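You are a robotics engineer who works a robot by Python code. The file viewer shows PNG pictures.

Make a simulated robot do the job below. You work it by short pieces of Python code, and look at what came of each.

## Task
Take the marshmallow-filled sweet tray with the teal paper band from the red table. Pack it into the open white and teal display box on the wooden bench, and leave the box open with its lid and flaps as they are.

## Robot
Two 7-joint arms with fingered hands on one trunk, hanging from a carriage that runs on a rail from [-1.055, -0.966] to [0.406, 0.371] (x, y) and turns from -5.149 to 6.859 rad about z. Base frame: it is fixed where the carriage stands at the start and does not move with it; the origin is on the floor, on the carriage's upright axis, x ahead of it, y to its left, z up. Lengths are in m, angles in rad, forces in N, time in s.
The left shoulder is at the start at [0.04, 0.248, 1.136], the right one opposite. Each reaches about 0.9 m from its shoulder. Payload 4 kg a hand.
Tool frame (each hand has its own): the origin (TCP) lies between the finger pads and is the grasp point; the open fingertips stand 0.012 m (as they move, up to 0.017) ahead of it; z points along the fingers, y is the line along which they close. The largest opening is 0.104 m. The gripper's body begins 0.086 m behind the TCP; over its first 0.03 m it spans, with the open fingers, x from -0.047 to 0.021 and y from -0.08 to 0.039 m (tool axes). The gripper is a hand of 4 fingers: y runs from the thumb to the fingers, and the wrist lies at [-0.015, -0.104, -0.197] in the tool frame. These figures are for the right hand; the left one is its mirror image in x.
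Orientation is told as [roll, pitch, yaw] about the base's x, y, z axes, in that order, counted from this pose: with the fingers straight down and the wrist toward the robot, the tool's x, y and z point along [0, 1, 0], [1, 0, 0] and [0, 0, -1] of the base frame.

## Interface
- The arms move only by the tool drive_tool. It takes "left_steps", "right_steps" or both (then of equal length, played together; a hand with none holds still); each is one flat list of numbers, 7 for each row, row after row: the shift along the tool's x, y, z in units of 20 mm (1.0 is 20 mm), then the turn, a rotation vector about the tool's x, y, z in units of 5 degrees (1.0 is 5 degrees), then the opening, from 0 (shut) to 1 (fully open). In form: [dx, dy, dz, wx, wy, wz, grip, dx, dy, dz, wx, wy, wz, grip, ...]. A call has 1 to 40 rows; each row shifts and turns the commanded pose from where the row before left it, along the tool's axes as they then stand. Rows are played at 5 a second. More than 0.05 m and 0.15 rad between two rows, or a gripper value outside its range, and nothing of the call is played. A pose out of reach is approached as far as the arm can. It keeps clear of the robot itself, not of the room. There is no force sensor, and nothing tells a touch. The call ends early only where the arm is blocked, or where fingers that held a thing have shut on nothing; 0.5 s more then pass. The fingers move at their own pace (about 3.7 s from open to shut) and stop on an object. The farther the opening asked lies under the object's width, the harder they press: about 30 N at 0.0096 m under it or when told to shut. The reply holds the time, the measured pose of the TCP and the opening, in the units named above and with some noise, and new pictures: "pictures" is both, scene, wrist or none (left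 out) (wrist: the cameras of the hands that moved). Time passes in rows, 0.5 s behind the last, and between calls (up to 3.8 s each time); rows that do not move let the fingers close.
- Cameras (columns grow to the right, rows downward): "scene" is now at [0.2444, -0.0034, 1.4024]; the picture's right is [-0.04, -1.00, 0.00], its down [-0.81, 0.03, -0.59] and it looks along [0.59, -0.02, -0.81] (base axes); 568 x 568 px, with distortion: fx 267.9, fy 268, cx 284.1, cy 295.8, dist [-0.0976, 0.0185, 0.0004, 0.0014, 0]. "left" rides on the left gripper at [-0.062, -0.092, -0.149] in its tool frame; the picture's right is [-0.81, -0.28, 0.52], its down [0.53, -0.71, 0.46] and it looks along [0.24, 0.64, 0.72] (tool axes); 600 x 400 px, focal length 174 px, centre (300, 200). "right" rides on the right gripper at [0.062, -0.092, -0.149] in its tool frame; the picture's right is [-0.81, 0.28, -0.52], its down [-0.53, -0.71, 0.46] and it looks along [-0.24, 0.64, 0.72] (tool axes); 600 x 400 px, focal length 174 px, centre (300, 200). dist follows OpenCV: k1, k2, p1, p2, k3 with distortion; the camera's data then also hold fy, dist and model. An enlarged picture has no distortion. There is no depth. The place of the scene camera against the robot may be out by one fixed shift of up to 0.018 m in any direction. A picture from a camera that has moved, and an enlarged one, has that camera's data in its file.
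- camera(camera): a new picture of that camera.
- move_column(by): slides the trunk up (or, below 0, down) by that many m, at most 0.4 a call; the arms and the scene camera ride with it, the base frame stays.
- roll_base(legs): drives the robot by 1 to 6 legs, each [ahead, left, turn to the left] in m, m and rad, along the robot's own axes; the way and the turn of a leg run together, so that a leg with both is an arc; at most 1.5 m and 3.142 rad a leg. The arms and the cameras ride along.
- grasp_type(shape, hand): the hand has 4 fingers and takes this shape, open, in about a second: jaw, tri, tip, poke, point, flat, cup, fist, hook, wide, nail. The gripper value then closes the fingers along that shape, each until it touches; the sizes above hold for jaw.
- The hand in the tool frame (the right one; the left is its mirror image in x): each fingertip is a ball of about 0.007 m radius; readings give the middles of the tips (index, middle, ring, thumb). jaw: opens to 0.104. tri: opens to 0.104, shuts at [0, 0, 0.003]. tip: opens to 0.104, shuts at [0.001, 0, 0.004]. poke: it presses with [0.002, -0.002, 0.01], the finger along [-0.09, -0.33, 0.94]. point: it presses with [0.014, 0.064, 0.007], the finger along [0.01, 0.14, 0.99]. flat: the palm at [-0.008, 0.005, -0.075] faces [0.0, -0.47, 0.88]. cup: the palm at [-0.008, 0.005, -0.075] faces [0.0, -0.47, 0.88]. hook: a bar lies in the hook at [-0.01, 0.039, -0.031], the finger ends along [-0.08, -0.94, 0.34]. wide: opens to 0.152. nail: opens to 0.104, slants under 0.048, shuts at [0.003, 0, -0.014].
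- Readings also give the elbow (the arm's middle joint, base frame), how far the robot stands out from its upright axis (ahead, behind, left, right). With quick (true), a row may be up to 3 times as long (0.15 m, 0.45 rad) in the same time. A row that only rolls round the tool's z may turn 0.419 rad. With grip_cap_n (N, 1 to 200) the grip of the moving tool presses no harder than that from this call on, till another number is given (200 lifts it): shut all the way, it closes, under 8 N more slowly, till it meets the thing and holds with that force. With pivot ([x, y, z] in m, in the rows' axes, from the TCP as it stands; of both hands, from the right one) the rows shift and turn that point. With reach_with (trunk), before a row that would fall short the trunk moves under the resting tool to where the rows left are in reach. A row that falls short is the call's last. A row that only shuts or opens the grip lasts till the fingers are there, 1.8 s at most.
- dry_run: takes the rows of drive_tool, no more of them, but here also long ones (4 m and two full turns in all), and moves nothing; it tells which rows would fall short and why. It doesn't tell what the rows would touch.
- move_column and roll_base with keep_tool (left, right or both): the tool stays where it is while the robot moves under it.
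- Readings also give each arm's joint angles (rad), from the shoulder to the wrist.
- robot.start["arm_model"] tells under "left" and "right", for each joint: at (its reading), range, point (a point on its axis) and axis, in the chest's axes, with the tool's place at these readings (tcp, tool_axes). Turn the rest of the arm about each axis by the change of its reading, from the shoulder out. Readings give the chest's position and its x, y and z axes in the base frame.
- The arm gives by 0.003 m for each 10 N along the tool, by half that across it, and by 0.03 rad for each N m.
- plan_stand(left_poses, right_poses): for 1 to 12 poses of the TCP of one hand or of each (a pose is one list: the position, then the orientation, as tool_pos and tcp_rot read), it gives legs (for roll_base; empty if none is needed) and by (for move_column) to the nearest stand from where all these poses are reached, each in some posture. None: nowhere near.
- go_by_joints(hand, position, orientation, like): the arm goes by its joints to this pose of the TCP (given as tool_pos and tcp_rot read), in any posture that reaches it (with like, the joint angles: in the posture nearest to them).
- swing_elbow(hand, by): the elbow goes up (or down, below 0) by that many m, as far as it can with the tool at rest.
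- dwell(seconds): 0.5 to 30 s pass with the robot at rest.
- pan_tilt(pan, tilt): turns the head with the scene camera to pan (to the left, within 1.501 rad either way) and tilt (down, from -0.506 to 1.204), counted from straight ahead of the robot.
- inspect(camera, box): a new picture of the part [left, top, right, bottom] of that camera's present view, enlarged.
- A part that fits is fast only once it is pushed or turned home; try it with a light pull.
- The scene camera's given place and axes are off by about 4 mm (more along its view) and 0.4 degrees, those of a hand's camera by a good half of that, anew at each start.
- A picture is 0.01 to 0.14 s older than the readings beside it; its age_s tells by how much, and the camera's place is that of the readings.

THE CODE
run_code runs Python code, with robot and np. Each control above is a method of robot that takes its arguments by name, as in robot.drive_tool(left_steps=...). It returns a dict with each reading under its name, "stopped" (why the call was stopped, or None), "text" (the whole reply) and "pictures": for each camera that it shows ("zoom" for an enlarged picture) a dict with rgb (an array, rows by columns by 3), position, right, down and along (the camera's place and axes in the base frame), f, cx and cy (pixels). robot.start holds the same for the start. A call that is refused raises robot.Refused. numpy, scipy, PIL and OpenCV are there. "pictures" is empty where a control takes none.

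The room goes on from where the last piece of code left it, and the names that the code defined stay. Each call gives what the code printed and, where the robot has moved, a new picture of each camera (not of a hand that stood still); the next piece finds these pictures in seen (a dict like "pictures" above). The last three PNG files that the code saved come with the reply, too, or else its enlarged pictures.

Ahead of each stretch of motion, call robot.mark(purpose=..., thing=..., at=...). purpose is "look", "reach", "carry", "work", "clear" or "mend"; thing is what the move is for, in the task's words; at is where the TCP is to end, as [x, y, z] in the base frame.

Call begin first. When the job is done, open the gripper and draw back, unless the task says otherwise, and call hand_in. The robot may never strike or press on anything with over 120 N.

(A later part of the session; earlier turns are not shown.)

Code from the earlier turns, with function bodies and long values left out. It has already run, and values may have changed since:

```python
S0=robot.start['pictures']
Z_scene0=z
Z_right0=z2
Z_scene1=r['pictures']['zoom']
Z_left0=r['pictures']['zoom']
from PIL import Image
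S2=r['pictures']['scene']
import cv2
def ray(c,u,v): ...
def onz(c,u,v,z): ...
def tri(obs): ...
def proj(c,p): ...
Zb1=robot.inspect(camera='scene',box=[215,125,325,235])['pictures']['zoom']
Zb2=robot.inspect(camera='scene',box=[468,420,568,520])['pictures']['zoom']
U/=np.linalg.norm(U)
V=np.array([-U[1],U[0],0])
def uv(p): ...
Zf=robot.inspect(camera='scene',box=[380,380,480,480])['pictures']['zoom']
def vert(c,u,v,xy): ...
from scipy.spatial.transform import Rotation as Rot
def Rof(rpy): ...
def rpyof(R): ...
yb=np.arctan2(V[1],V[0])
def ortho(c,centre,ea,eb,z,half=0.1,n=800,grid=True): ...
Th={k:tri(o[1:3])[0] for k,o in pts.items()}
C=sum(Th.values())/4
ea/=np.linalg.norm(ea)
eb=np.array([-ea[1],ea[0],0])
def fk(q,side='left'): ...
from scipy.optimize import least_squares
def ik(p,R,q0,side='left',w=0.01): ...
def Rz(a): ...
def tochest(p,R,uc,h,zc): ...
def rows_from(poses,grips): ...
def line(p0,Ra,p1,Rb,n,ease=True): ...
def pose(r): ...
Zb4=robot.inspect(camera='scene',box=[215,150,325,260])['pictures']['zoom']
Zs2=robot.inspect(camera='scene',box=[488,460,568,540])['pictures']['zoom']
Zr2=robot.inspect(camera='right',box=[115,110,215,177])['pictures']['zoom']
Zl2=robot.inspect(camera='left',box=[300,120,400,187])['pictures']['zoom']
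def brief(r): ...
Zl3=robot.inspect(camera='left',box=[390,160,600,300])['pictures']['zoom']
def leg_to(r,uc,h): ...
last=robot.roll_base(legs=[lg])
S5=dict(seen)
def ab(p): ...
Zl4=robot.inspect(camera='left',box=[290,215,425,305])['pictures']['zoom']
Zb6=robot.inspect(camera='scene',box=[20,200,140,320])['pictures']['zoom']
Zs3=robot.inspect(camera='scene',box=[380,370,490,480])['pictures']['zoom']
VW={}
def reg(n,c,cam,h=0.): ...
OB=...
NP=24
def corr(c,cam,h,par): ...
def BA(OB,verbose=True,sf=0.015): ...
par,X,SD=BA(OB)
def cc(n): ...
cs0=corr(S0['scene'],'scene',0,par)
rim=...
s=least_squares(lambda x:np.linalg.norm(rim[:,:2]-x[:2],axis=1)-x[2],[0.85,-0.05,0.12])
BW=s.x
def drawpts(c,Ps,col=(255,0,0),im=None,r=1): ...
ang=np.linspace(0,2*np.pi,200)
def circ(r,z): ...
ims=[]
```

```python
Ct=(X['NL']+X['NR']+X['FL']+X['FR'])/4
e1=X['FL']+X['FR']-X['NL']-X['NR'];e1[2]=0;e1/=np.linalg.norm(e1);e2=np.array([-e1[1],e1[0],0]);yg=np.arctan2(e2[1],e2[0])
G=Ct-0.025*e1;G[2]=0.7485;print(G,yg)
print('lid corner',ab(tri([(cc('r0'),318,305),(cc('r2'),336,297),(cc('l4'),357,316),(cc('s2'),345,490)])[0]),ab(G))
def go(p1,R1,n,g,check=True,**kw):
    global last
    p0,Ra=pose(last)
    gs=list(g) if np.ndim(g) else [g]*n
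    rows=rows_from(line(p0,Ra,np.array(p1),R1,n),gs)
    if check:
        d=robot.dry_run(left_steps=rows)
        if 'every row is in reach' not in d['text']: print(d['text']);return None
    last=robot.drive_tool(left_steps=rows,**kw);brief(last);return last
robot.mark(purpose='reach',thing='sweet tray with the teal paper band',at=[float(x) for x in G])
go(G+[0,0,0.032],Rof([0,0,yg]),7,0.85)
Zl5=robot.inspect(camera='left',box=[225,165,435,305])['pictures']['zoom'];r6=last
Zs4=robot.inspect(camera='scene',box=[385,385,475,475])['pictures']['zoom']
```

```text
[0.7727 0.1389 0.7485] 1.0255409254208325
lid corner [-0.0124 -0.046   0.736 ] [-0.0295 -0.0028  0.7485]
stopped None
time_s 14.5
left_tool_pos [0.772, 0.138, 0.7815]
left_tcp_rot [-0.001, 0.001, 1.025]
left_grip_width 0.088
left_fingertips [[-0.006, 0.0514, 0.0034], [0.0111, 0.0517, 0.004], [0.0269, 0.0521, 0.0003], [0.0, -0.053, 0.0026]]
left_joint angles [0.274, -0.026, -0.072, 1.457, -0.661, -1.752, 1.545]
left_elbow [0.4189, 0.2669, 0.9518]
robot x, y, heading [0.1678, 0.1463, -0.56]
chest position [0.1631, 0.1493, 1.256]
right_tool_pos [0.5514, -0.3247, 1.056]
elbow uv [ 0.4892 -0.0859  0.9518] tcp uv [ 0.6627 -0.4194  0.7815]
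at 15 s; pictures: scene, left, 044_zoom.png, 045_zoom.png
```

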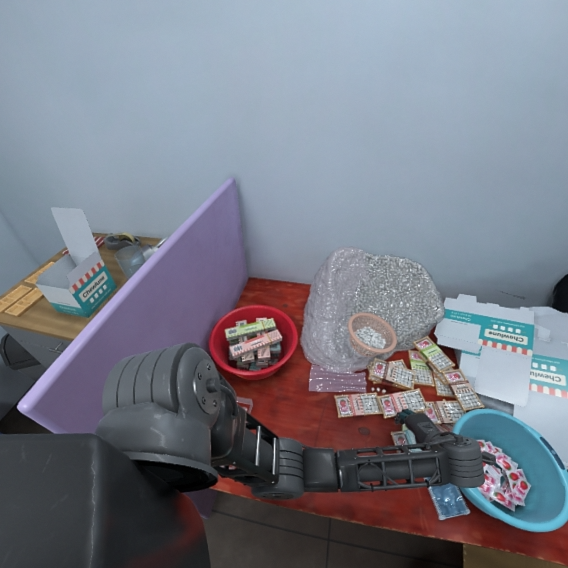

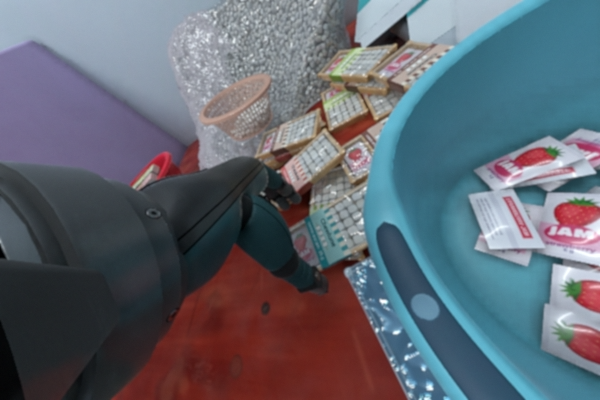

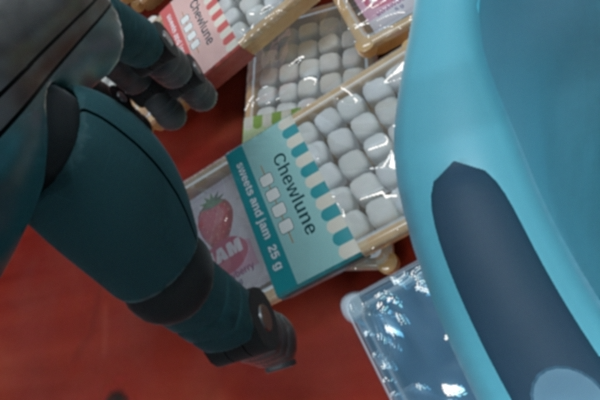

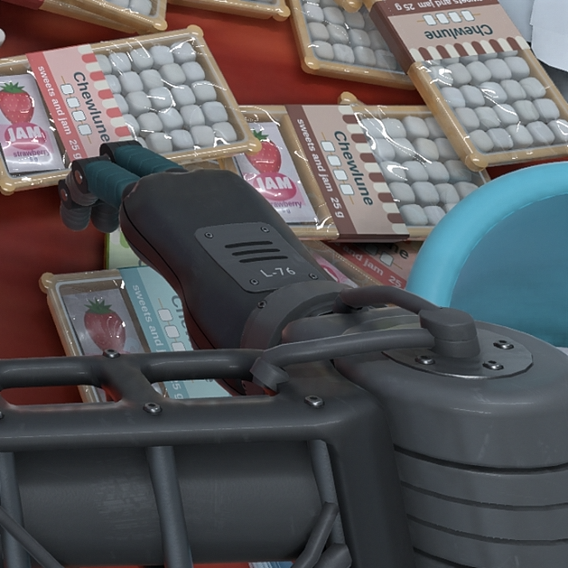

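```python
S6=dict(seen)
reg('l5',Zl5,'left');reg('s4',Zs4,'scene',-0.561)
for k in ('bNL','bNR','bFR','gcorner'): print(k,proj(cc('l5'),X[k]))
for k in ('NL','bNL','pNR'): print(k,proj(cc('s4'),X[k]))
OB['bNL']+=[('l5',225,154),('s4',119,267)];OB['bNR']+=[('l5',279,299)];OB['bFR']+=[('l5',364,255)];OB['gcorner']+=[('l5',389,262)]
OB['NL']+=[('s4',48,282)];OB['pNR']+=[('s4',7,186)]
OB['bFL']=[('s1',221,249),('l4',279,107),('l5',292,115),('r2',296,137),('s2',391,268)]
OB['lidc']=[('r0',318,305),('r2',336,297),('l4',357,316),('l5',353,305)]
par,X,SD=BA(OB)
for k in X:
    if X[k][1]<0.6: print(k,X[k],ab(X[k]),SD[k])
p0,Ra=pose(last)
tips=[p0+Ra@np.array(t) for t in last['left_fingertips']]
print([ab(t) for t in tips])
im=drawpts(cc('l5'),tips,r=3);im=drawpts(Zl5,tips,(0,255,0),im,r=2);im=drawpts(cc('l5'),[t-[0,0,0.033] for t in tips],(255,255,0),im,r=3)
Image.fromarray(im).resize((1200,800),Image.BICUBIC).save('a.png')
im=drawpts(cc('s4'),tips,r=3);im=drawpts(Zs4,tips,(0,255,0),im,r=2);Image.fromarray(im).save('b.png')
print('bowl dot',ab(tri([(cc('r0'),470,224),(cc('r2'),517,223),(corr(S6['left'],'left',0,par),425,307)])[0]))
```

```text
bNL [221.7929 155.3904]
bNR [272.4524 302.1088]
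bFR [356.601  257.2508]
gcorner [381.3957 263.8506]
NL [ 45.25   283.9065]
bNL [117.942 271.133]
pNR [  4.9192 185.903 ]
cost 105.86378182441744 rms 1.3475690719792197 
par [[-0.0041 -0.0132 -0.0016]
 [ 0.0015 -0.001   0.0035]
 [ 0.0004 -0.0037 -0.005 ]
 [-0.0016  0.0003  0.0021]
 [ 0.0036  0.0076 -0.0099]
 [-0.002   0.002  -0.0132]
 [-0.0045  0.0001  0.0016]
 [-0.0025 -0.0157  0.0172]]
NL [0.7535 0.1879 0.7512] [-0.0714  0.0291  0.7512] [0.0007 0.0009 0.0025]
NR [0.7215 0.1327 0.7514] [-0.0701 -0.0347  0.7514] [0.0006 0.0008 0.0025]
FR [0.8342 0.0646 0.7515] [ 0.0617 -0.0342  0.7515] [0.0015 0.001  0.0029]
FL [0.8656 0.1199 0.7529] [0.0597 0.0293 0.7529] [0.0009 0.001  0.0027]
bNL [0.7875 0.1704 0.7529] [-0.0333  0.0318  0.7529] [0.0007 0.0009 0.0025]
bNR [0.7517 0.1115 0.7531] [-0.0332 -0.0371  0.7531] [0.0006 0.0008 0.0025]
bFR [0.7823 0.0935 0.7534] [ 0.0024 -0.0366  0.7534] [0.0007 0.0009 0.0025]
knot1 [0.658  0.1664 0.7222] [-0.1418 -0.0389  0.7222] [0.0053 0.0013 0.0079]
knot2 [0.7128 0.2447 0.716 ] [-0.1357  0.0565  0.716 ] [0.0016 0.001  0.0035]
pNR [0.7763 0.2309 0.7508] [-0.0742  0.0777  0.7508] [0.0008 0.0009 0.0026]
p2NL [0.7151 0.3754 0.7272] [-0.2017  0.1693  0.7272] [0.0028 0.003  0.0062]
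p2NR [0.6787 0.32   0.7287] [-0.2039  0.1031  0.7287] [0.0015 0.0012 0.0034]
gcorner [0.7857 0.0906 0.7367] [ 0.0067 -0.0373  0.7367] [0.0007 0.0009 0.0026]
bFL [0.8173 0.1517 0.7532] [0.002  0.0314 0.7532] [0.0008 0.0009 0.0026]
lidc [0.7653 0.0932 0.7376] [-0.012  -0.0457  0.7376] [0.0007 0.0009 0.0027]
[array([-0.0237,  0.0475,  0.7781]), array([-0.0408,  0.0478,  0.7774]), array([-0.0566,  0.0482,  0.7811]), array([-0.0296, -0.0569,  0.779 ])]
bowl dot [ 0.0327 -0.0943  0.8372]
at 15 s; pictures: a.png, b.png
```

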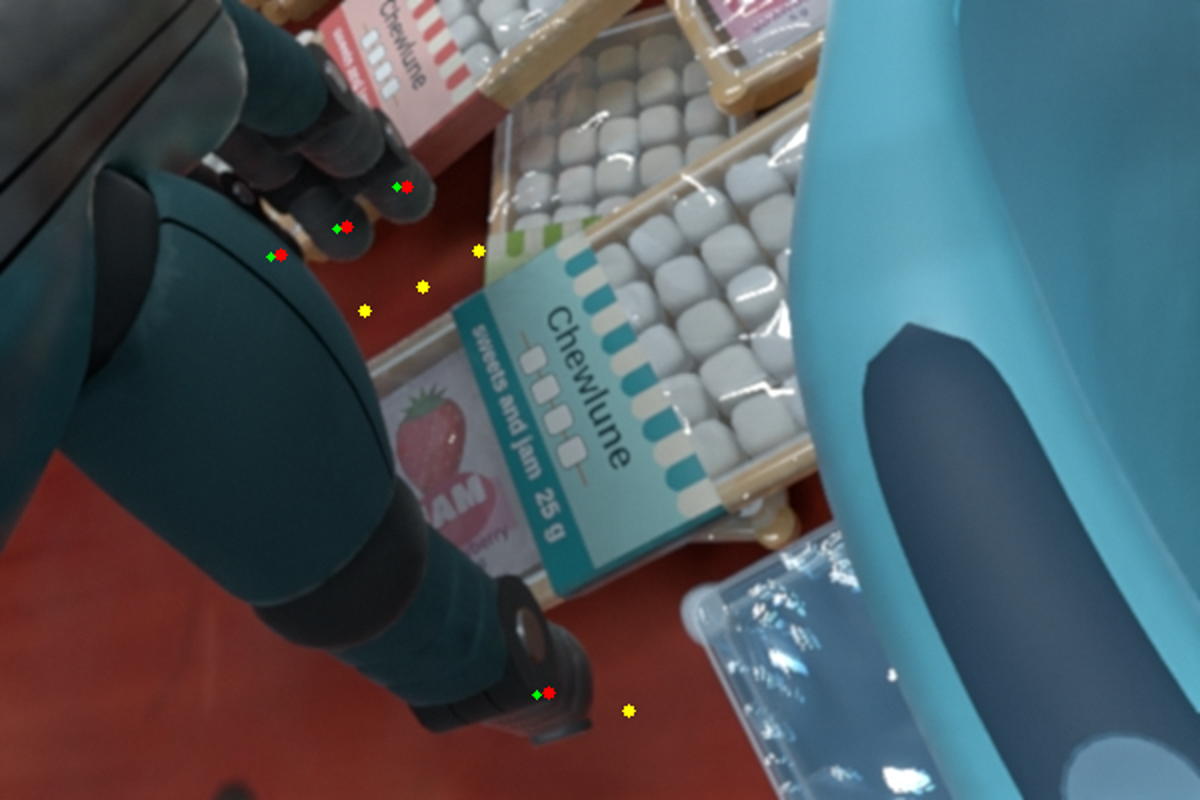

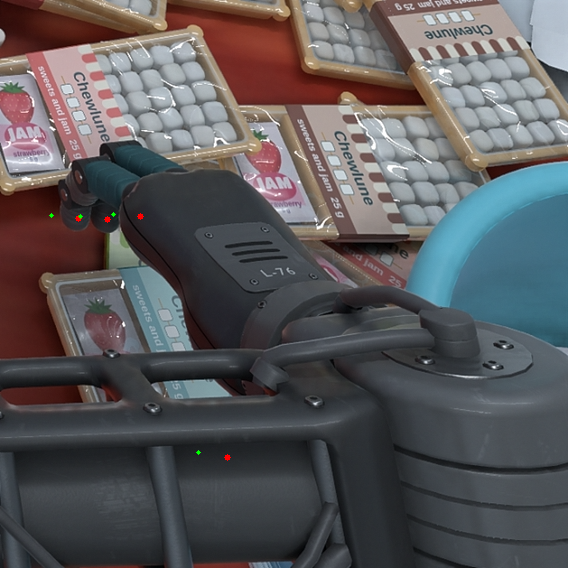

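```python
G=np.array([0.7727,0.1393,0.7480])
p0,Ra=pose(last);Rg=Rof([0,0,yg])
ps=line(p0,Ra,G,Rg,4);ps+= [ps[-1]]*3
rows=rows_from(ps,[0.85,0.85,0.83,0.80,0.78,0.0,0.0])
last=robot.drive_tool(left_steps=rows,grip_cap_n=9);brief(last);r7=last
Zl6=robot.inspect(camera='left',box=[225,165,435,305])['pictures']['zoom']
Zs5=robot.inspect(camera='scene',box=[380,400,460,480])['pictures']['zoom']
```

```text
stopped None
time_s 17.5
left_tool_pos [0.7729, 0.139, 0.7476]
left_tcp_rot [-0.002, 0.0, 1.022]
left_grip_width 0.064
left_fingertips [[-0.0064, 0.0392, 0.0041], [0.0106, 0.0398, 0.0039], [0.0272, 0.0388, 0.0002], [-0.0003, -0.0407, 0.003]]
left_joint angles [0.267, -0.028, -0.065, 1.372, -0.658, -1.674, 1.595]
left_elbow [0.4213, 0.2666, 0.9507]
robot x, y, heading [0.1678, 0.1463, -0.56]
chest position [0.1631, 0.1492, 1.256]
right_tool_pos [0.5514, -0.3246, 1.056]
elbow uv [ 0.4908 -0.0877  0.9507] tcp uv [ 0.664  -0.4192  0.7476]
at 18 s; pictures: scene, left, 048_zoom.png, 049_zoom.png
```

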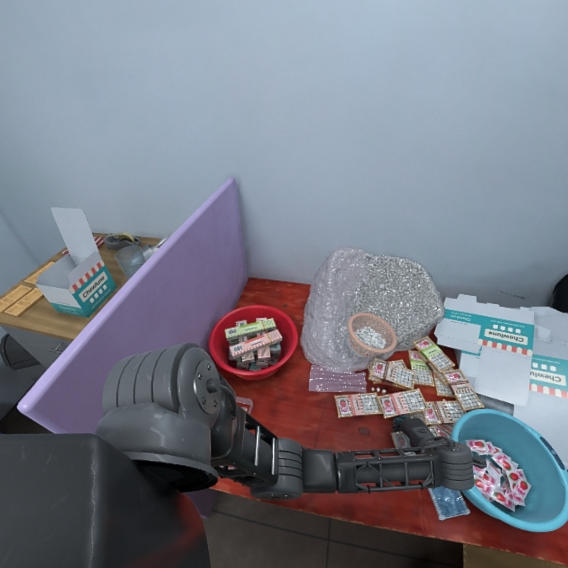

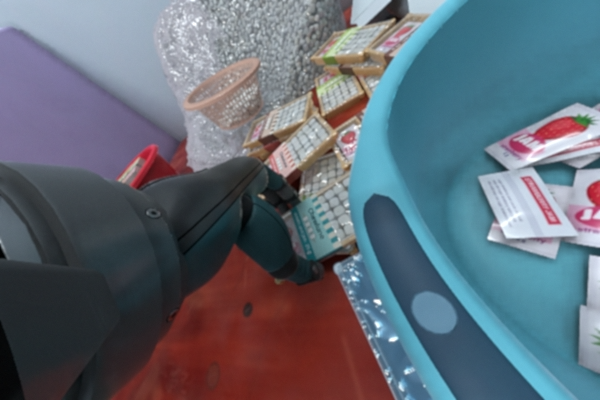

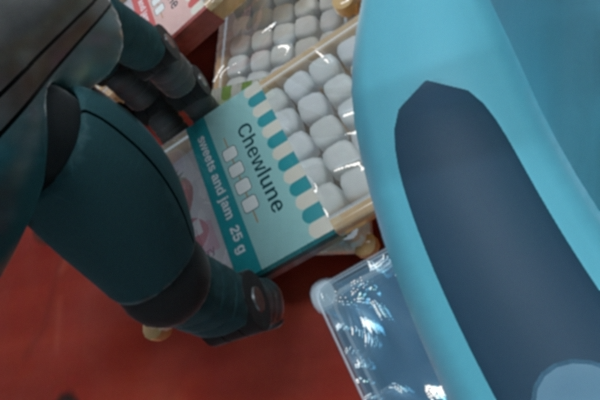

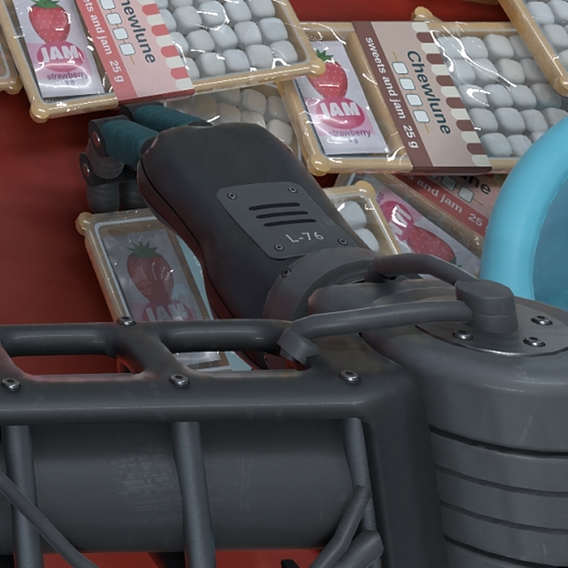

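```python
print('basket',uv(tri([(S0['scene'],145,235),(S5['scene'],373,333)])[0]))
from scipy.interpolate import PchipInterpolator
p0,Ra=pose(last)
way=[(0,0,0),(-0.001,0,0.004),(-0.005,0,0.011),(-0.014,0,0.019),(-0.028,0.001,0.029),(-0.044,0.003,0.042),(-0.056,0.007,0.062),(-0.062,0.014,0.088),(-0.064,0.022,0.118),(-0.064,0.029,0.145),(-0.064,0.033,0.163),(-0.064,0.035,0.172)]
ps=[(p0+a*e1+b*e2+[0,0,z_],Ra) for a,b,z_ in way]
rows=rows_from(ps,[0]*(len(ps)-1))
d=robot.dry_run(left_steps=rows);print(d['text'],uv(ps[-1][0]))
pbx=0.852*U+0.73*V
if 'every row is in reach' in d['text']:
    robot.mark(purpose='carry',thing='sweet tray with the teal paper band',at=[float(pbx[0]),float(pbx[1]),0.92])
    last=robot.drive_tool(left_steps=rows);brief(last);r8=last
    Zl7=robot.inspect(camera='left',box=[225,165,435,305])['pictures']['zoom']
    Zs6=robot.inspect(camera='scene',box=[350,360,470,480])['pictures']['zoom']
```

```text
basket [ 0.9959 -0.3185  0.8139]
every row is in reach
left fingertips at the last pose, as now bent (base frame): [[0.762, 0.233, 0.916], [0.748, 0.242, 0.917], [0.734, 0.25, 0.921], [0.716, 0.168, 0.917]] [ 0.6797 -0.348   0.9196]
stopped None
time_s 20.2
left_tool_pos [0.7372, 0.2042, 0.9208]
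left_tcp_rot [0.007, 0.001, 1.023]
left_grip_width 0.0638
left_fingertips [[-0.0064, 0.0392, 0.0041], [0.0106, 0.0398, 0.0039], [0.0272, 0.0388, 0.0002], [-0.0003, -0.0407, 0.003]]
left_joint angles [0.206, -0.058, 0.031, 1.963, -0.803, -2.012, 1.147]
left_elbow [0.4024, 0.2682, 0.9474]
robot x, y, heading [0.1678, 0.1463, -0.56]
chest position [0.1631, 0.1492, 1.2566]
right_tool_pos [0.5515, -0.3247, 1.0562]
elbow uv [ 0.4779 -0.0738  0.9474] tcp uv [ 0.6817 -0.347   0.9208]
at 20 s; pictures: scene, left, 053_zoom.png, 054_zoom.png
```

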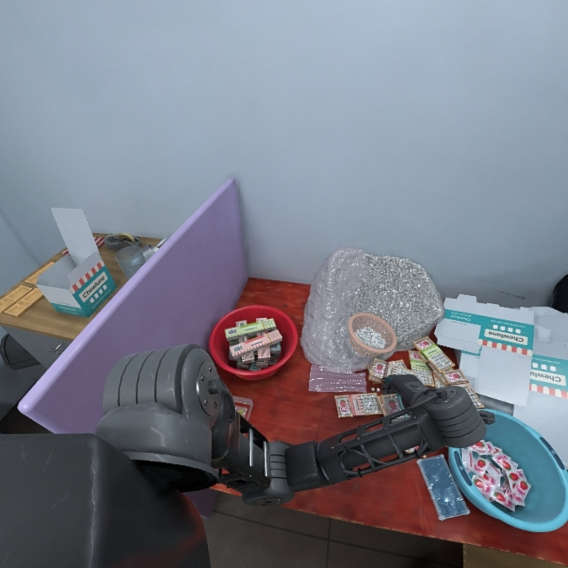

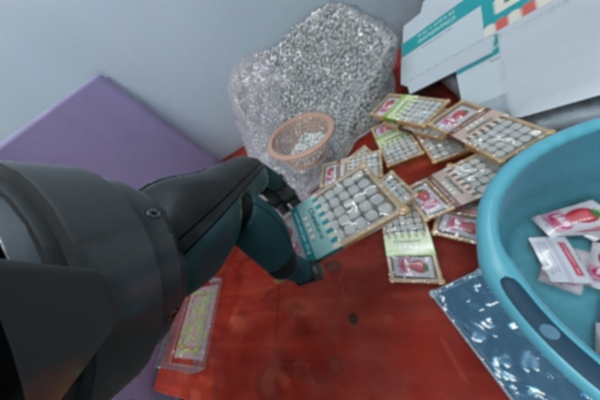

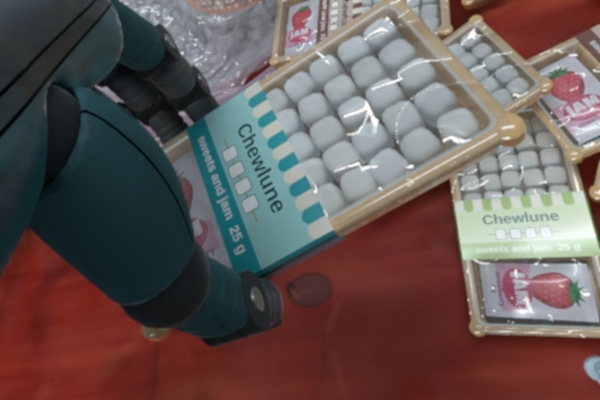

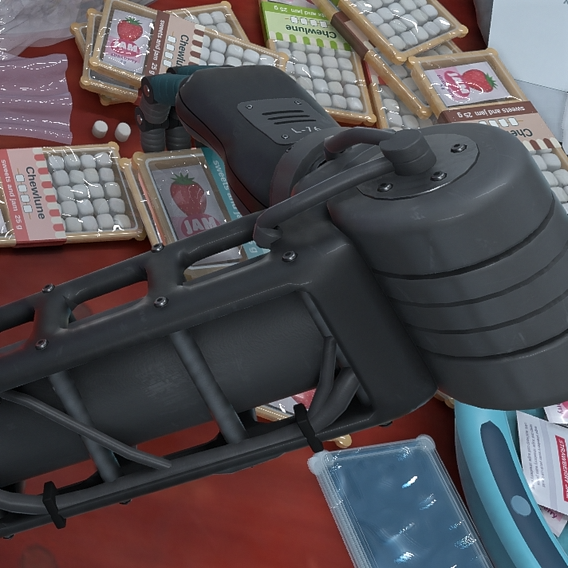

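```python
S7=dict(seen)
last=robot.move_column(by=0.38);brief(last);print(last['trunk travel left (down, up)'])
sc_=robot.camera(camera='scene')['pictures']['scene']
u_,v_=proj(sc_,0.877*U+0.73*V+[0,0,1.03]);print(u_,v_)
Zb7=robot.inspect(camera='scene',box=[int(u_-50),int(v_-52),int(u_+50),int(v_+48)])['pictures']['zoom']
```

```text
stopped None
time_s 25.2
left_tool_pos [0.7359, 0.2049, 1.299]
left_tcp_rot [0.007, 0.001, 1.023]
left_grip_width 0.0638
left_fingertips [[-0.0064, 0.0392, 0.0041], [0.0106, 0.0398, 0.0039], [0.0272, 0.0388, 0.0002], [-0.0003, -0.0407, 0.003]]
left_joint angles [0.206, -0.059, 0.035, 1.962, -0.805, -2.009, 1.145]
left_elbow [0.3996, 0.2725, 1.3224]
robot x, y, heading [0.1678, 0.1463, -0.56]
chest position [0.1627, 0.1487, 1.6356]
right_tool_pos [0.5509, -0.3247, 1.4359]
elbow uv [ 0.4788 -0.0687  1.3224] tcp uv [ 0.6812 -0.3457  1.299 ]
[-0.758, 0.005]
111.34612509698371 339.67226831616586
at 25 s; pictures: scene, right, left, 058_zoom.png
```

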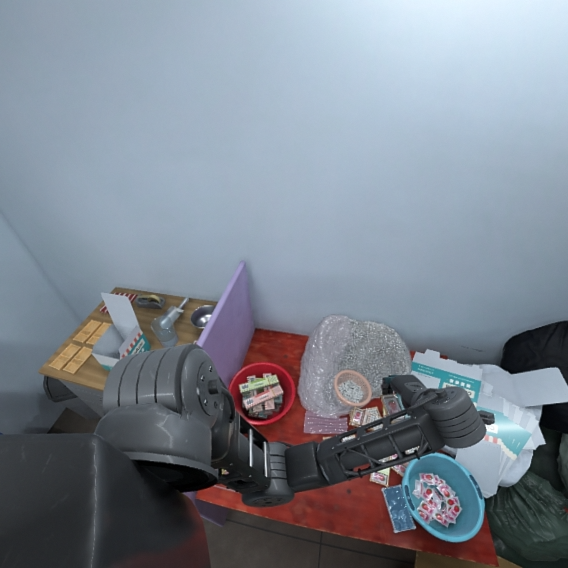

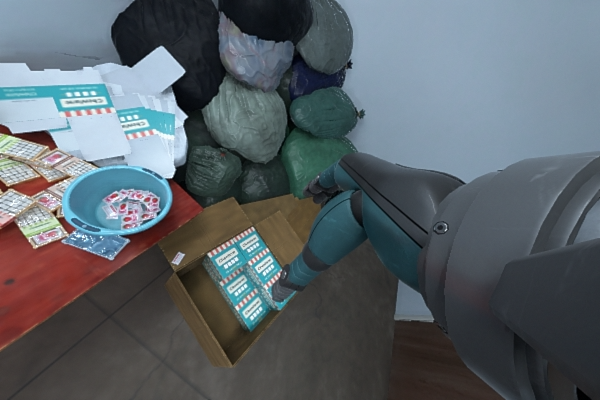

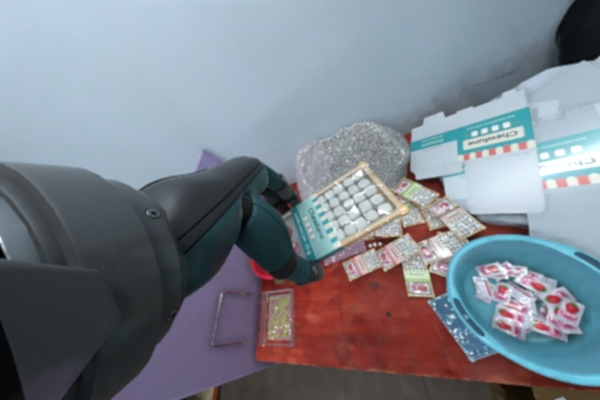

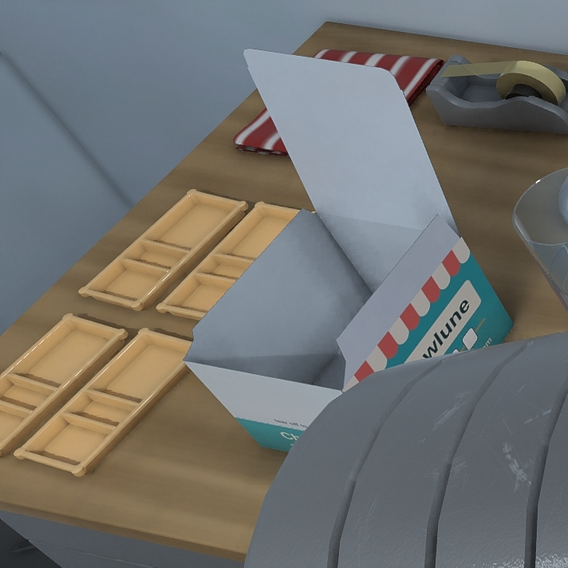

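```python
reg('b7',Zb7,'scene',-0.561)
for k,p_ in [('FLt',(184,361)),('FRt',(342,391)),('BRt',(461,237)),('BRb',(513,325)),('flapRf',(336,341)),('flapRb',(438,214)),('flapLf',(193,329)),('flapLb',(303,209))]:
    print(k,proj(cc('b7'),X[k]),p_);OB[k].append(('b7',)+p_)
OB['lidR']=[('b1',426,101),('b4',423,147),('b6',319,104),('b7',405,98)]
OB['lidTL']=[('b1',293,44),('b4',299,82),('b6',158,65),('b7',245,50)]
par,X,SD=BA(OB)
for k in X:
    if X[k][1]>0.6: print(k,uv(X[k]),SD[k])
def onv(c,u,v,vv):
    o,d=ray(c,u,v);return o+d*(vv-o@V)/(d@V)
print('floor edge',uv(onv(cc('b7'),322,369,uv(X['FLt'])[1])))
q0=np.array(last['left_joint angles']);hu=np.arctan2(U[1],U[0])
for hh in (-0.2,0,0.17):
  for zc in (1.5,1.55):
    for zz in (1.12,0.925):
        p,R=tochest(pbx+[0,0,zz],Rof([0,0.38,yb]),0.548,hu+hh,zc);q,e=ik(p,R,np.array([0.4,0.7,0.3,1.3,-0.3,-1.7,0.9]))
        P=fk(q)[2];el=Rz(hu+hh)@P[3]+0.548*U+[0,0,zc]
        print(hh,zc,zz,q.round(2),round(e,4),'elbow',uv(el).round(3))
print(last['stands out'],uv(tri([(cc_,*p_) for cc_,p_ in [(corr(S2,'scene',0,par),(442,146)),(corr(S5['scene'],'scene',-.561,par),(232,179)),(corr(sc_,'scene',-.561,par),(243,262))]])[0]))
```

```text
FLt [182.0392 356.044 ] (184, 361)
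FRt [339.5398 385.984 ] (342, 391)
BRt [460.0144 233.909 ] (461, 237)
BRb [512.93   320.0447] (513, 325)
flapRf [334.5526 335.5809] (336, 341)
flapRb [436.9409 210.3015] (438, 214)
flapLf [189.3049 322.2508] (193, 329)
flapLb [302.1088 204.7177] (303, 209)
cost 119.88610988108583 rms 1.3465362921947075 
par [[-0.001  -0.0151 -0.0016]
 [ 0.0038  0.0004  0.0003]
 [ 0.002  -0.0041 -0.0045]
 [-0.0014  0.0009  0.0017]
 [ 0.0035  0.0087 -0.0099]
 [-0.0012  0.0023 -0.0134]
 [-0.0052 -0.0007  0.0008]
 [-0.0024 -0.0194  0.0151]]
FLt [0.7831 0.7943 1.0317] [0.0022 0.0036 0.0033]
FRt [0.7838 0.648  1.0329] [0.002  0.0032 0.0032]
BRt [0.9445 0.6508 1.0316] [0.0022 0.0037 0.0034]
FLb [0.7819 0.7937 0.9017] [0.0025 0.007  0.0049]
FRb [0.7841 0.6503 0.9012] [0.0024 0.0079 0.0062]
BRb [0.943  0.6491 0.9044] [0.0022 0.005  0.0046]
flapRf [0.8038 0.6475 1.0729] [0.002  0.0031 0.0031]
flapRb [0.9363 0.6497 1.0724] [0.0022 0.0035 0.0033]
flapLf [0.8045 0.7967 1.0459] [0.0023 0.0036 0.0033]
flapLb [0.9354 0.7959 1.0461] [0.0024 0.0041 0.0034]
lidR [0.9573 0.6417 1.1944] [0.0022 0.0032 0.003 ]
lidTL [0.9681 0.7888 1.2092] [0.0024 0.0036 0.0031]
floor edge [0.862  0.7943 0.9047]
-0.2 1.5 1.12 [-0.03  0.51  1.28  1.51  0.05 -1.75  0.49] 0.0001 elbow [0.673 0.415 1.23 ]
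-0.2 1.5 0.925 [-0.13  0.51  1.08  1.01  0.19 -1.2   0.64] 0.0002 elbow [0.653 0.417 1.23 ]
-0.2 1.55 1.12 [-0.08  0.48  1.25  1.42  0.09 -1.62  0.53] 0.0001 elbow [0.66  0.408 1.275]
-0.2 1.55 0.925 [-0.08  0.57  0.99  0.75  0.23 -1.01  0.65] 0.0002 elbow [0.671 0.43  1.291]
0 1.5 1.12 [ 0.12  0.53  0.92  1.46  0.07 -1.74  0.61] 0.0001 elbow [0.638 0.435 1.237]
0 1.5 0.925 [ 0.09  0.53  0.76  0.95  0.14 -1.2   0.71] 0.0001 elbow [0.635 0.431 1.234]
0 1.55 1.12 [ 0.08  0.51  0.89  1.38  0.09 -1.62  0.64] 0.0001 elbow [0.629 0.428 1.281]
0 1.55 0.925 [ 0.18  0.58  0.69  0.67  0.14 -1.    0.71] 0.0002 elbow [0.658 0.442 1.297]
0.17 1.5 1.12 [ 0.29  0.54  0.61  1.37  0.08 -1.72  0.69] 0.0001 elbow [0.615 0.448 1.249]
0.17 1.5 0.925 [ 0.33  0.51  0.51  0.81  0.07 -1.17  0.74] 0.0002 elbow [0.63  0.439 1.247]
0.17 1.55 1.12 [ 0.26  0.52  0.59  1.28  0.08 -1.6   0.71] 0.0001 elbow [0.61  0.44  1.293]
0.17 1.55 0.925 [ 0.49  0.54  0.49  0.42  0.01 -0.92  0.72] 0.0007 elbow [0.665 0.455 1.325]
[0.656, 0.094, 0.422, 0.399] [1.2977 0.2674 1.1987]
at 25 s; pictures: none, as the robot has not moved
```

```python
pbx=0.839*U+0.722*V
robot.mark(purpose='carry',thing='sweet tray with the teal paper band',at=[float(pbx[0]),float(pbx[1]),0.925])
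lg=leg_to(last,0.543,hu);print(lg)
last=robot.roll_base(legs=[lg]);print(last['text']);brief(last);r9=last
sc_=last['pictures']['scene']
u_,v_=proj(sc_,0.864*U+0.722*V+[0,0,1.03]);print(u_,v_)
Zb8=robot.inspect(camera='scene',box=[int(u_-50),int(v_-52),int(u_+50),int(v_+48)])['pictures']['zoom']
```

```text
[0.27390723386667093, 0.20846540801396157, 1.3011097732422021]
time_s: 28.9
left_tool_pos: [0.4995, 0.9341, 1.2988]
left_tcp_rot: [0.006, 0.001, 2.323]
left_grip_width: 0.0638
left_shape: jaw
left_fingertips: [[-0.0064, 0.0392, 0.0041], [0.0106, 0.0398, 0.0039], [0.0272, 0.0388, 0.0002], [-0.0003, -0.0407, 0.003]]
left_joint angles: [0.208, -0.059, 0.035, 1.962, -0.805, -2.011, 1.145]
left_elbow: [0.346, 0.6285, 1.3261]
right_tool_pos: [0.9604, 0.6132, 1.4369]
right_tcp_rot: [0.001, 0.002, 0.737]
right_grip_width: 0.1036
right_shape: jaw
right_fingertips: [[0.0066, 0.058, 0.0036], [-0.0112, 0.0588, 0.004], [-0.0287, 0.0595, 0.0], [0.0006, -0.0587, 0.0016]]
right_joint angles: [0.614, 0.283, -0.295, 1.923, 0.267, -1.801, 0.375]
right_elbow: [0.8025, 0.2876, 1.3965]
trunk travel left (down, up): [-0.758, 0.005]
robot x, y, heading: [0.4004, 0.3653, 0.737]
stands out: [0.656, 0.094, 0.422, 0.398]
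chest position: [0.3992, 0.3662, 1.6365]
chest axes: [[0.7394, 0.6733, -0.0001], [-0.6733, 0.7394, 0.0001], [0.0001, 0.0, 1.0]]
head pan, tilt: [1.501, 0.749]
cut short: leg 1
stopped None
time_s 28.9
left_tool_pos [0.4995, 0.9341, 1.2988]
left_tcp_rot [0.006, 0.001, 2.323]
left_grip_width 0.0638
left_fingertips [[-0.0064, 0.0392, 0.0041], [0.0106, 0.0398, 0.0039], [0.0272, 0.0388, 0.0002], [-0.0003, -0.0407, 0.003]]
left_joint angles [0.208, -0.059, 0.035, 1.962, -0.805, -2.011, 1.145]
left_elbow [0.346, 0.6285, 1.3261]
robot x, y, heading [0.4004, 0.3653, 0.737]
chest position [0.3992, 0.3662, 1.6365]
right_tool_pos [0.9604, 0.6132, 1.4369]
elbow uv [0.6796 0.2301 1.3261] tcp uv [0.9991 0.3519 1.2988]
311.40076256135876 350.496509498338
at 29 s; pictures: scene, right, left, 061_zoom.png
```

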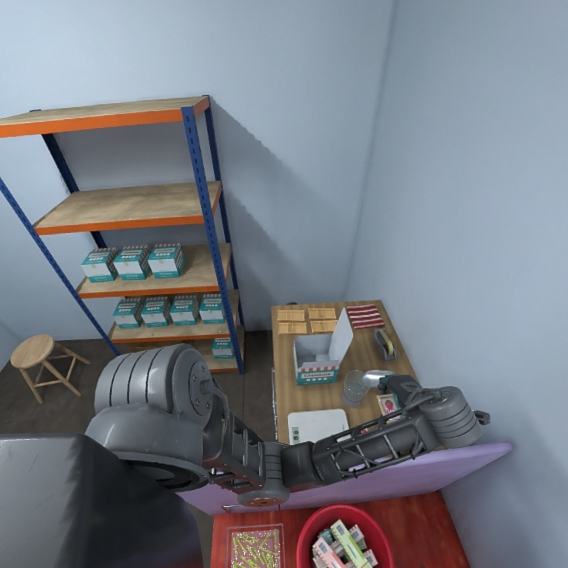

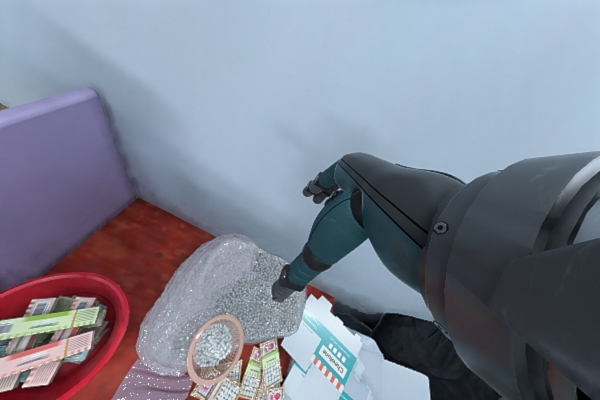

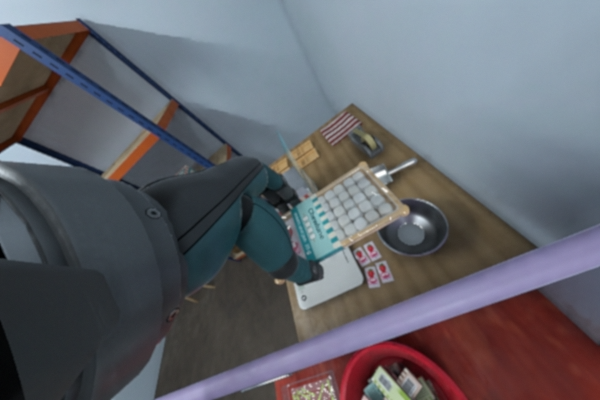

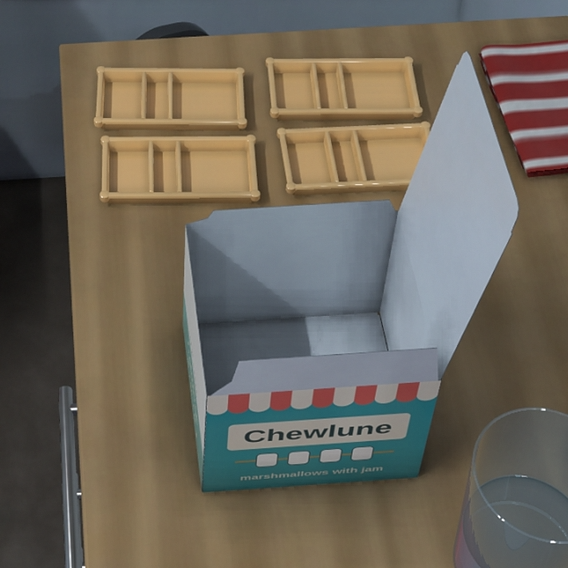

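```python
S8=dict(seen)
reg('b8',Zb8,'scene',0.7386)
Zb9=robot.inspect(camera='scene',box=[285,325,350,390])['pictures']['zoom'];reg('b9',Zb9,'scene',0.7386)
for k,p_ in [('FLt',(186,225)),('FRt',(206,396)),('BRt',(440,381)),('BRb',(421,474)),('FRb',(202,491)),('flapRf',(239,361)),('flapRb',(437,348)),('flapLf',(213,211)),('flapLb',(389,201)),('lidR',(513,233)),('lidTL',(466,51))]:
    print(k,proj(cc('b8'),X[k]),p_);OB[k].append(('b8',)+p_)
par,X,SD=BA(OB)
for k in X:
    if X[k][1]>0.6: print(k,uv(X[k]),SD[k],[np.round(proj(cc(n),X[k])-[u,v],1) for n,u,v in OB[k]])
print('floor edge',uv(onv(cc('b8'),380,314,uv(X['FLt'])[1])),uv(onv(cc('b8'),203,323,uv(X['FLt'])[1])))
Zl8=robot.inspect(camera='left',box=[225,140,435,280])['pictures']['zoom'];reg('l8',Zl8,'left')
Zs7=robot.inspect(camera='scene',box=[365,345,495,475])['pictures']['zoom']
p7,R7=pose(r7)
TT={k:R7.T@(X[k]-p7) for k in ('NL','NR','FR','FL','bNL','bNR','bFR','bFL')};print(TT)
p9,R9=pose(r9)
Image.fromarray(drawpts(cc('l8'),[p9+R9@t for t in TT.values()]+[X[k] for k in X if X[k][1]>0.6],r=2)).resize((1200,800),Image.BICUBIC).save('a.png')
Image.fromarray(Zb9['rgb']).save('b.png');Image.fromarray(Zs7['rgb']).save('c.png')
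```

```text
FLt [186.3103 215.434 ] (186, 225)
FRt [206.2191 384.5642] (206, 396)
BRt [438.9607 368.4404] (440, 381)
BRb [414.9234 465.7457] (421, 474)
FRb [201.8557 479.3318] (202, 491)
flapRf [237.9843 350.3526] (239, 361)
flapRb [435.2913 336.6014] (437, 348)
flapLf [214.8689 199.4832] (213, 211)
flapLb [388.6336 190.8305] (389, 201)
lidR [498.3476 231.171 ] (513, 233)
lidTL [465.1725  41.9125] (466, 51)
cost 149.75360462859055 rms 1.4647913970402069 
par [[-0.0006 -0.0107  0.0029]
 [ 0.0038  0.0015 -0.0019]
 [ 0.0059 -0.0054 -0.0035]
 [ 0.      0.0018 -0.0017]
 [ 0.0017  0.0105 -0.0083]
 [ 0.0001  0.0025 -0.0138]
 [-0.0018  0.0015 -0.0012]
 [ 0.0005 -0.0209  0.015 ]]
FLt [0.7899 0.786  1.0309] [0.001  0.0017 0.003 ] [array([-0. , -1.2]), array([1. , 0.3]), array([-0.2,  1.2]), array([-0. ,  0.8]), array([ 0.6, -0.6])]
FRt [0.7896 0.6402 1.032 ] [0.0009 0.0014 0.0029] [array([ 1. , -0.6]), array([1. , 0.9]), array([-0.7,  0.5]), array([-0.5,  0.9]), array([ 0.5, -0.8])]
BRt [0.9494 0.6414 1.0309] [0.001  0.0016 0.0031] [array([ 1.3, -0.1]), array([0.8, 0.7]), array([-0.9, -0.1]), array([0.3, 1.6]), array([ 0.1, -1.4])]
FLb [0.7906 0.7886 0.8991] [0.0018 0.0068 0.0048] [array([0.9, 0.6]), array([-0.4,  0.4]), array([-0.7, -0.7])]
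FRb [0.7895 0.6416 0.9014] [0.001  0.0018 0.0033] [array([0.9, 0.1]), array([-0.2,  0.4]), array([-0.2, -0.5])]
BRb [0.9525 0.6443 0.9001] [0.001  0.0021 0.0035] [array([0.7, 0.3]), array([-0.2,  0.6]), array([ 0.6, -1. ]), array([-0.8, -0.6])]
flapRf [0.8102 0.6404 1.0714] [0.0009 0.0014 0.0029] [array([0.7, 0. ]), array([ 0.8, -0.2]), array([-0.9,  0.9]), array([0.2, 0.3]), array([ 0.2, -0.7])]
flapRb [0.942  0.6412 1.071 ] [0.001  0.0016 0.003 ] [array([ 0.8, -0.6]), array([0.5, 0.3]), array([-0.3,  0.6]), array([0.2, 1.1]), array([ 0.2, -1. ])]
flapLf [0.81   0.7862 1.046 ] [0.001  0.0017 0.003 ] [array([ 1.5, -1.2]), array([1.6, 0.7]), array([-1. ,  1.6]), array([-0.6,  1.5]), array([ 0.9, -1.3])]
flapLb [0.9413 0.7861 1.0453] [0.0011 0.0019 0.0031] [array([ 0.5, -0.8]), array([0.6, 0.3]), array([-0.7,  0.9]), array([0.4, 1.2]), array([ 0.6, -0.9])]
lidR [0.9716 0.6418 1.1887] [0.001  0.0015 0.0029] [array([1.4, 1.9]), array([2.2, 0.7]), array([0.1, 0.8]), array([-2.8, -5.6]), array([-2.7,  0.5])]
lidTL [0.9744 0.7798 1.2075] [0.0011 0.0017 0.003 ] [array([ 1.1, -0. ]), array([ 0.5, -0.1]), array([-1.4,  0.8]), array([0.1, 0.9]), array([ 0.8, -0.4])]
floor edge [0.9494 0.786  0.8992] [0.8051 0.786  0.902 ]
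{'NL': array([ 0.0399,  0.0284, -0.0061]), 'NR': array([ 0.0388, -0.0353, -0.0061]), 'FR': array([-0.0919, -0.0358, -0.0074]), 'FL': array([-0.0909,  0.0284, -0.008 ]), 'bNL': array([ 0.0019,  0.0311, -0.0078]), 'bNR': array([ 0.002 , -0.0377, -0.0077]), 'bFR': array([-0.0334, -0.0372, -0.0079]), 'bFL': array([-0.0332,  0.0308, -0.0077])}
at 29 s; pictures: a.png, b.png, c.png
```

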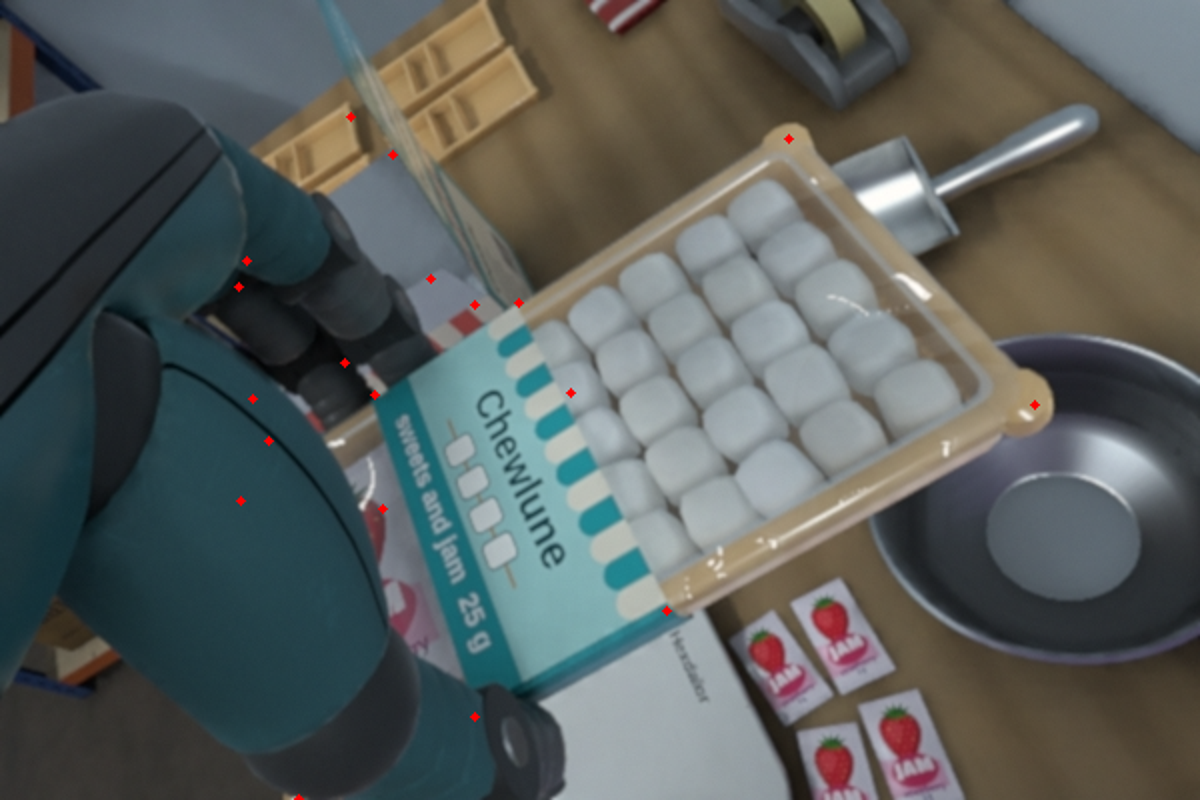

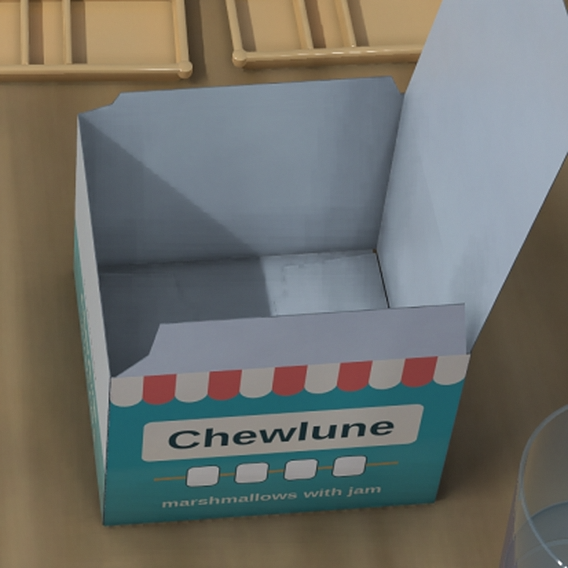

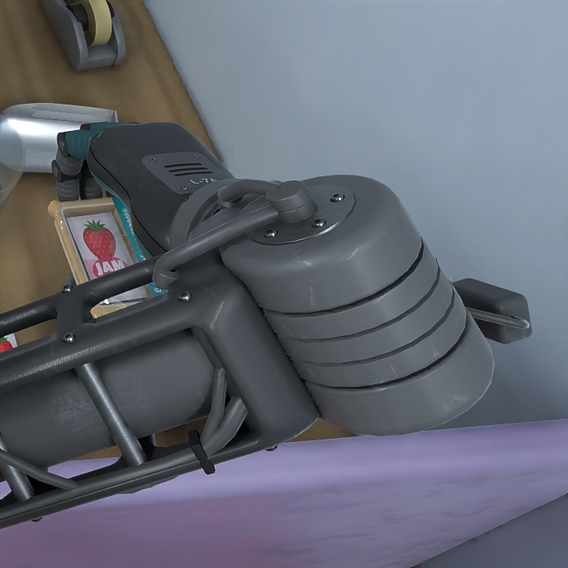

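```python
def intool(c,r):
    p,R=pose(r);d=dict(c)
    d['position']=R.T@(c['position']-p)
    for k in ('right','down','along'): d[k]=R.T@c[k]
    return d
def onx(c,u,v,x):
    o,d=ray(c,u,v);return o+d*(x-o[0])/d[0]
tS5=intool(corr(Zs5,'scene',-.561,par),r7);tS6=intool(corr(Zs6,'scene',-.561,par),r8);tS7=intool(corr(Zs7,'scene',.7386,par),r9);tF=intool(corr(Zf,'scene',0,par),robot.start);tL=intool(cc('l8'),r9)
tS4=intool(cc('s4'),r6);tS0=intool(corr(S0['scene'],'scene',0,par),robot.start)
print([c['position'] for c in (tS5,tS7,tF,tS0,tL)])
print('ring PIP',onx(tS5,93,140,.035),onx(tS7,61,145,.035),'DIP',onx(tS5,86,172,.034),onx(tS7,56,170,.034))
print('ring PIP open .088',onx(tS4,77,177,.035),onx(tS4,64,195,.034))
print('index PIP',onx(tL,168,112,-.014),'DIP',onx(tL,200,152,-.013))
print('thumb IP',onx(tL,256,369,-.011))
def yzview(c,x,n=800):
    ys=np.linspace(-0.17,0.11,n);zs=np.linspace(-0.25,0.03,n);Y,Z=np.meshgrid(ys,zs)
    P=np.stack([np.full_like(Y,x),Y,Z],-1).reshape(-1,3);w=proj(c,P)
    im=cv2.remap(np.ascontiguousarray(c['rgb']),w[0].reshape(n,n).astype(np.float32),w[1].reshape(n,n).astype(np.float32),cv2.INTER_CUBIC)
    return im
# camera housing: box along the camera axes
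cp=np.array([-0.062,-0.092,-0.149]);cr=np.array([-0.81,-0.28,0.52]);cd=np.array([0.53,-0.71,0.46]);ca=np.array([0.24,0.64,0.72])
import itertools
def boxedges(c0,ax,lo,hi,n=12):
    P=[]
    for i in range(3):
        j,k=[m for m in range(3) if m!=i]
        for a,b in itertools.product((lo[j],hi[j]),(lo[k],hi[k])):
            for t in np.linspace(lo[i],hi[i],n): P.append(c0+ax[i]*t+ax[j]*a+ax[k]*b)
    return P
camP=boxedges(cp,[cr,cd,ca],[-.014,-.014,-.022],[.014,.014,0.0])
fa=np.array([0,0.6018,0.7987]);fb=np.array([0,0.7987,-0.6018]);fx=np.array([1.,0,0]);wr=np.array([0.015,-0.104,-0.197])
def ring(s,rad): return [wr+fa*s+rad*(np.cos(t)*fb+np.sin(t)*fx) for t in np.linspace(0,2*np.pi,60)]
ims=[]
for c in (tF,tS7):
    im=drawpts(c,camP);im=drawpts(c,ring(0.075,0.04),(0,255,0),im);im=drawpts(c,ring(0.10,0.034),(255,255,0),im);im=drawpts(c,[wr],(0,255,255),im,3);ims.append(im)
Image.fromarray(np.hstack(ims)).save('a.png')
tLf=intool(corr(S8['left'],'left',0,par),r9)
im=drawpts(tLf,[p for p in ring(0.075,0.04) if (p-cp)@ca>0.005],(0,255,0));im=drawpts(tLf,ring(0.10,0.034),(255,255,0),im)
Image.fromarray(im).resize((1200,800),Image.BICUBIC).save('b.png')
Image.fromarray(S0['scene']['rgb'][300:460,0:180]).resize((1080,960),Image.BICUBIC).save('c.png')
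```

```text
[array([ 0.3541, -0.2164, -0.7922]), array([ 0.2949, -0.2534, -0.6182]), array([-0.1572, -0.2481, -0.4745]), array([-0.2585, -0.1767, -0.4574]), array([-0.0615, -0.0945, -0.1501])]
ring PIP [ 0.035   0.0511 -0.0374] [ 0.035   0.0599 -0.0221] DIP [ 0.034   0.0457 -0.015 ] [0.034  0.0553 0.0016]
ring PIP open .088 [ 0.035   0.0524 -0.0439] [ 0.034   0.0535 -0.0198]
index PIP [-0.014   0.0471 -0.0367] DIP [-0.013   0.0407 -0.0156]
thumb IP [-0.011  -0.0505 -0.0273]
at 29 s; pictures: a.png, b.png, c.png
```

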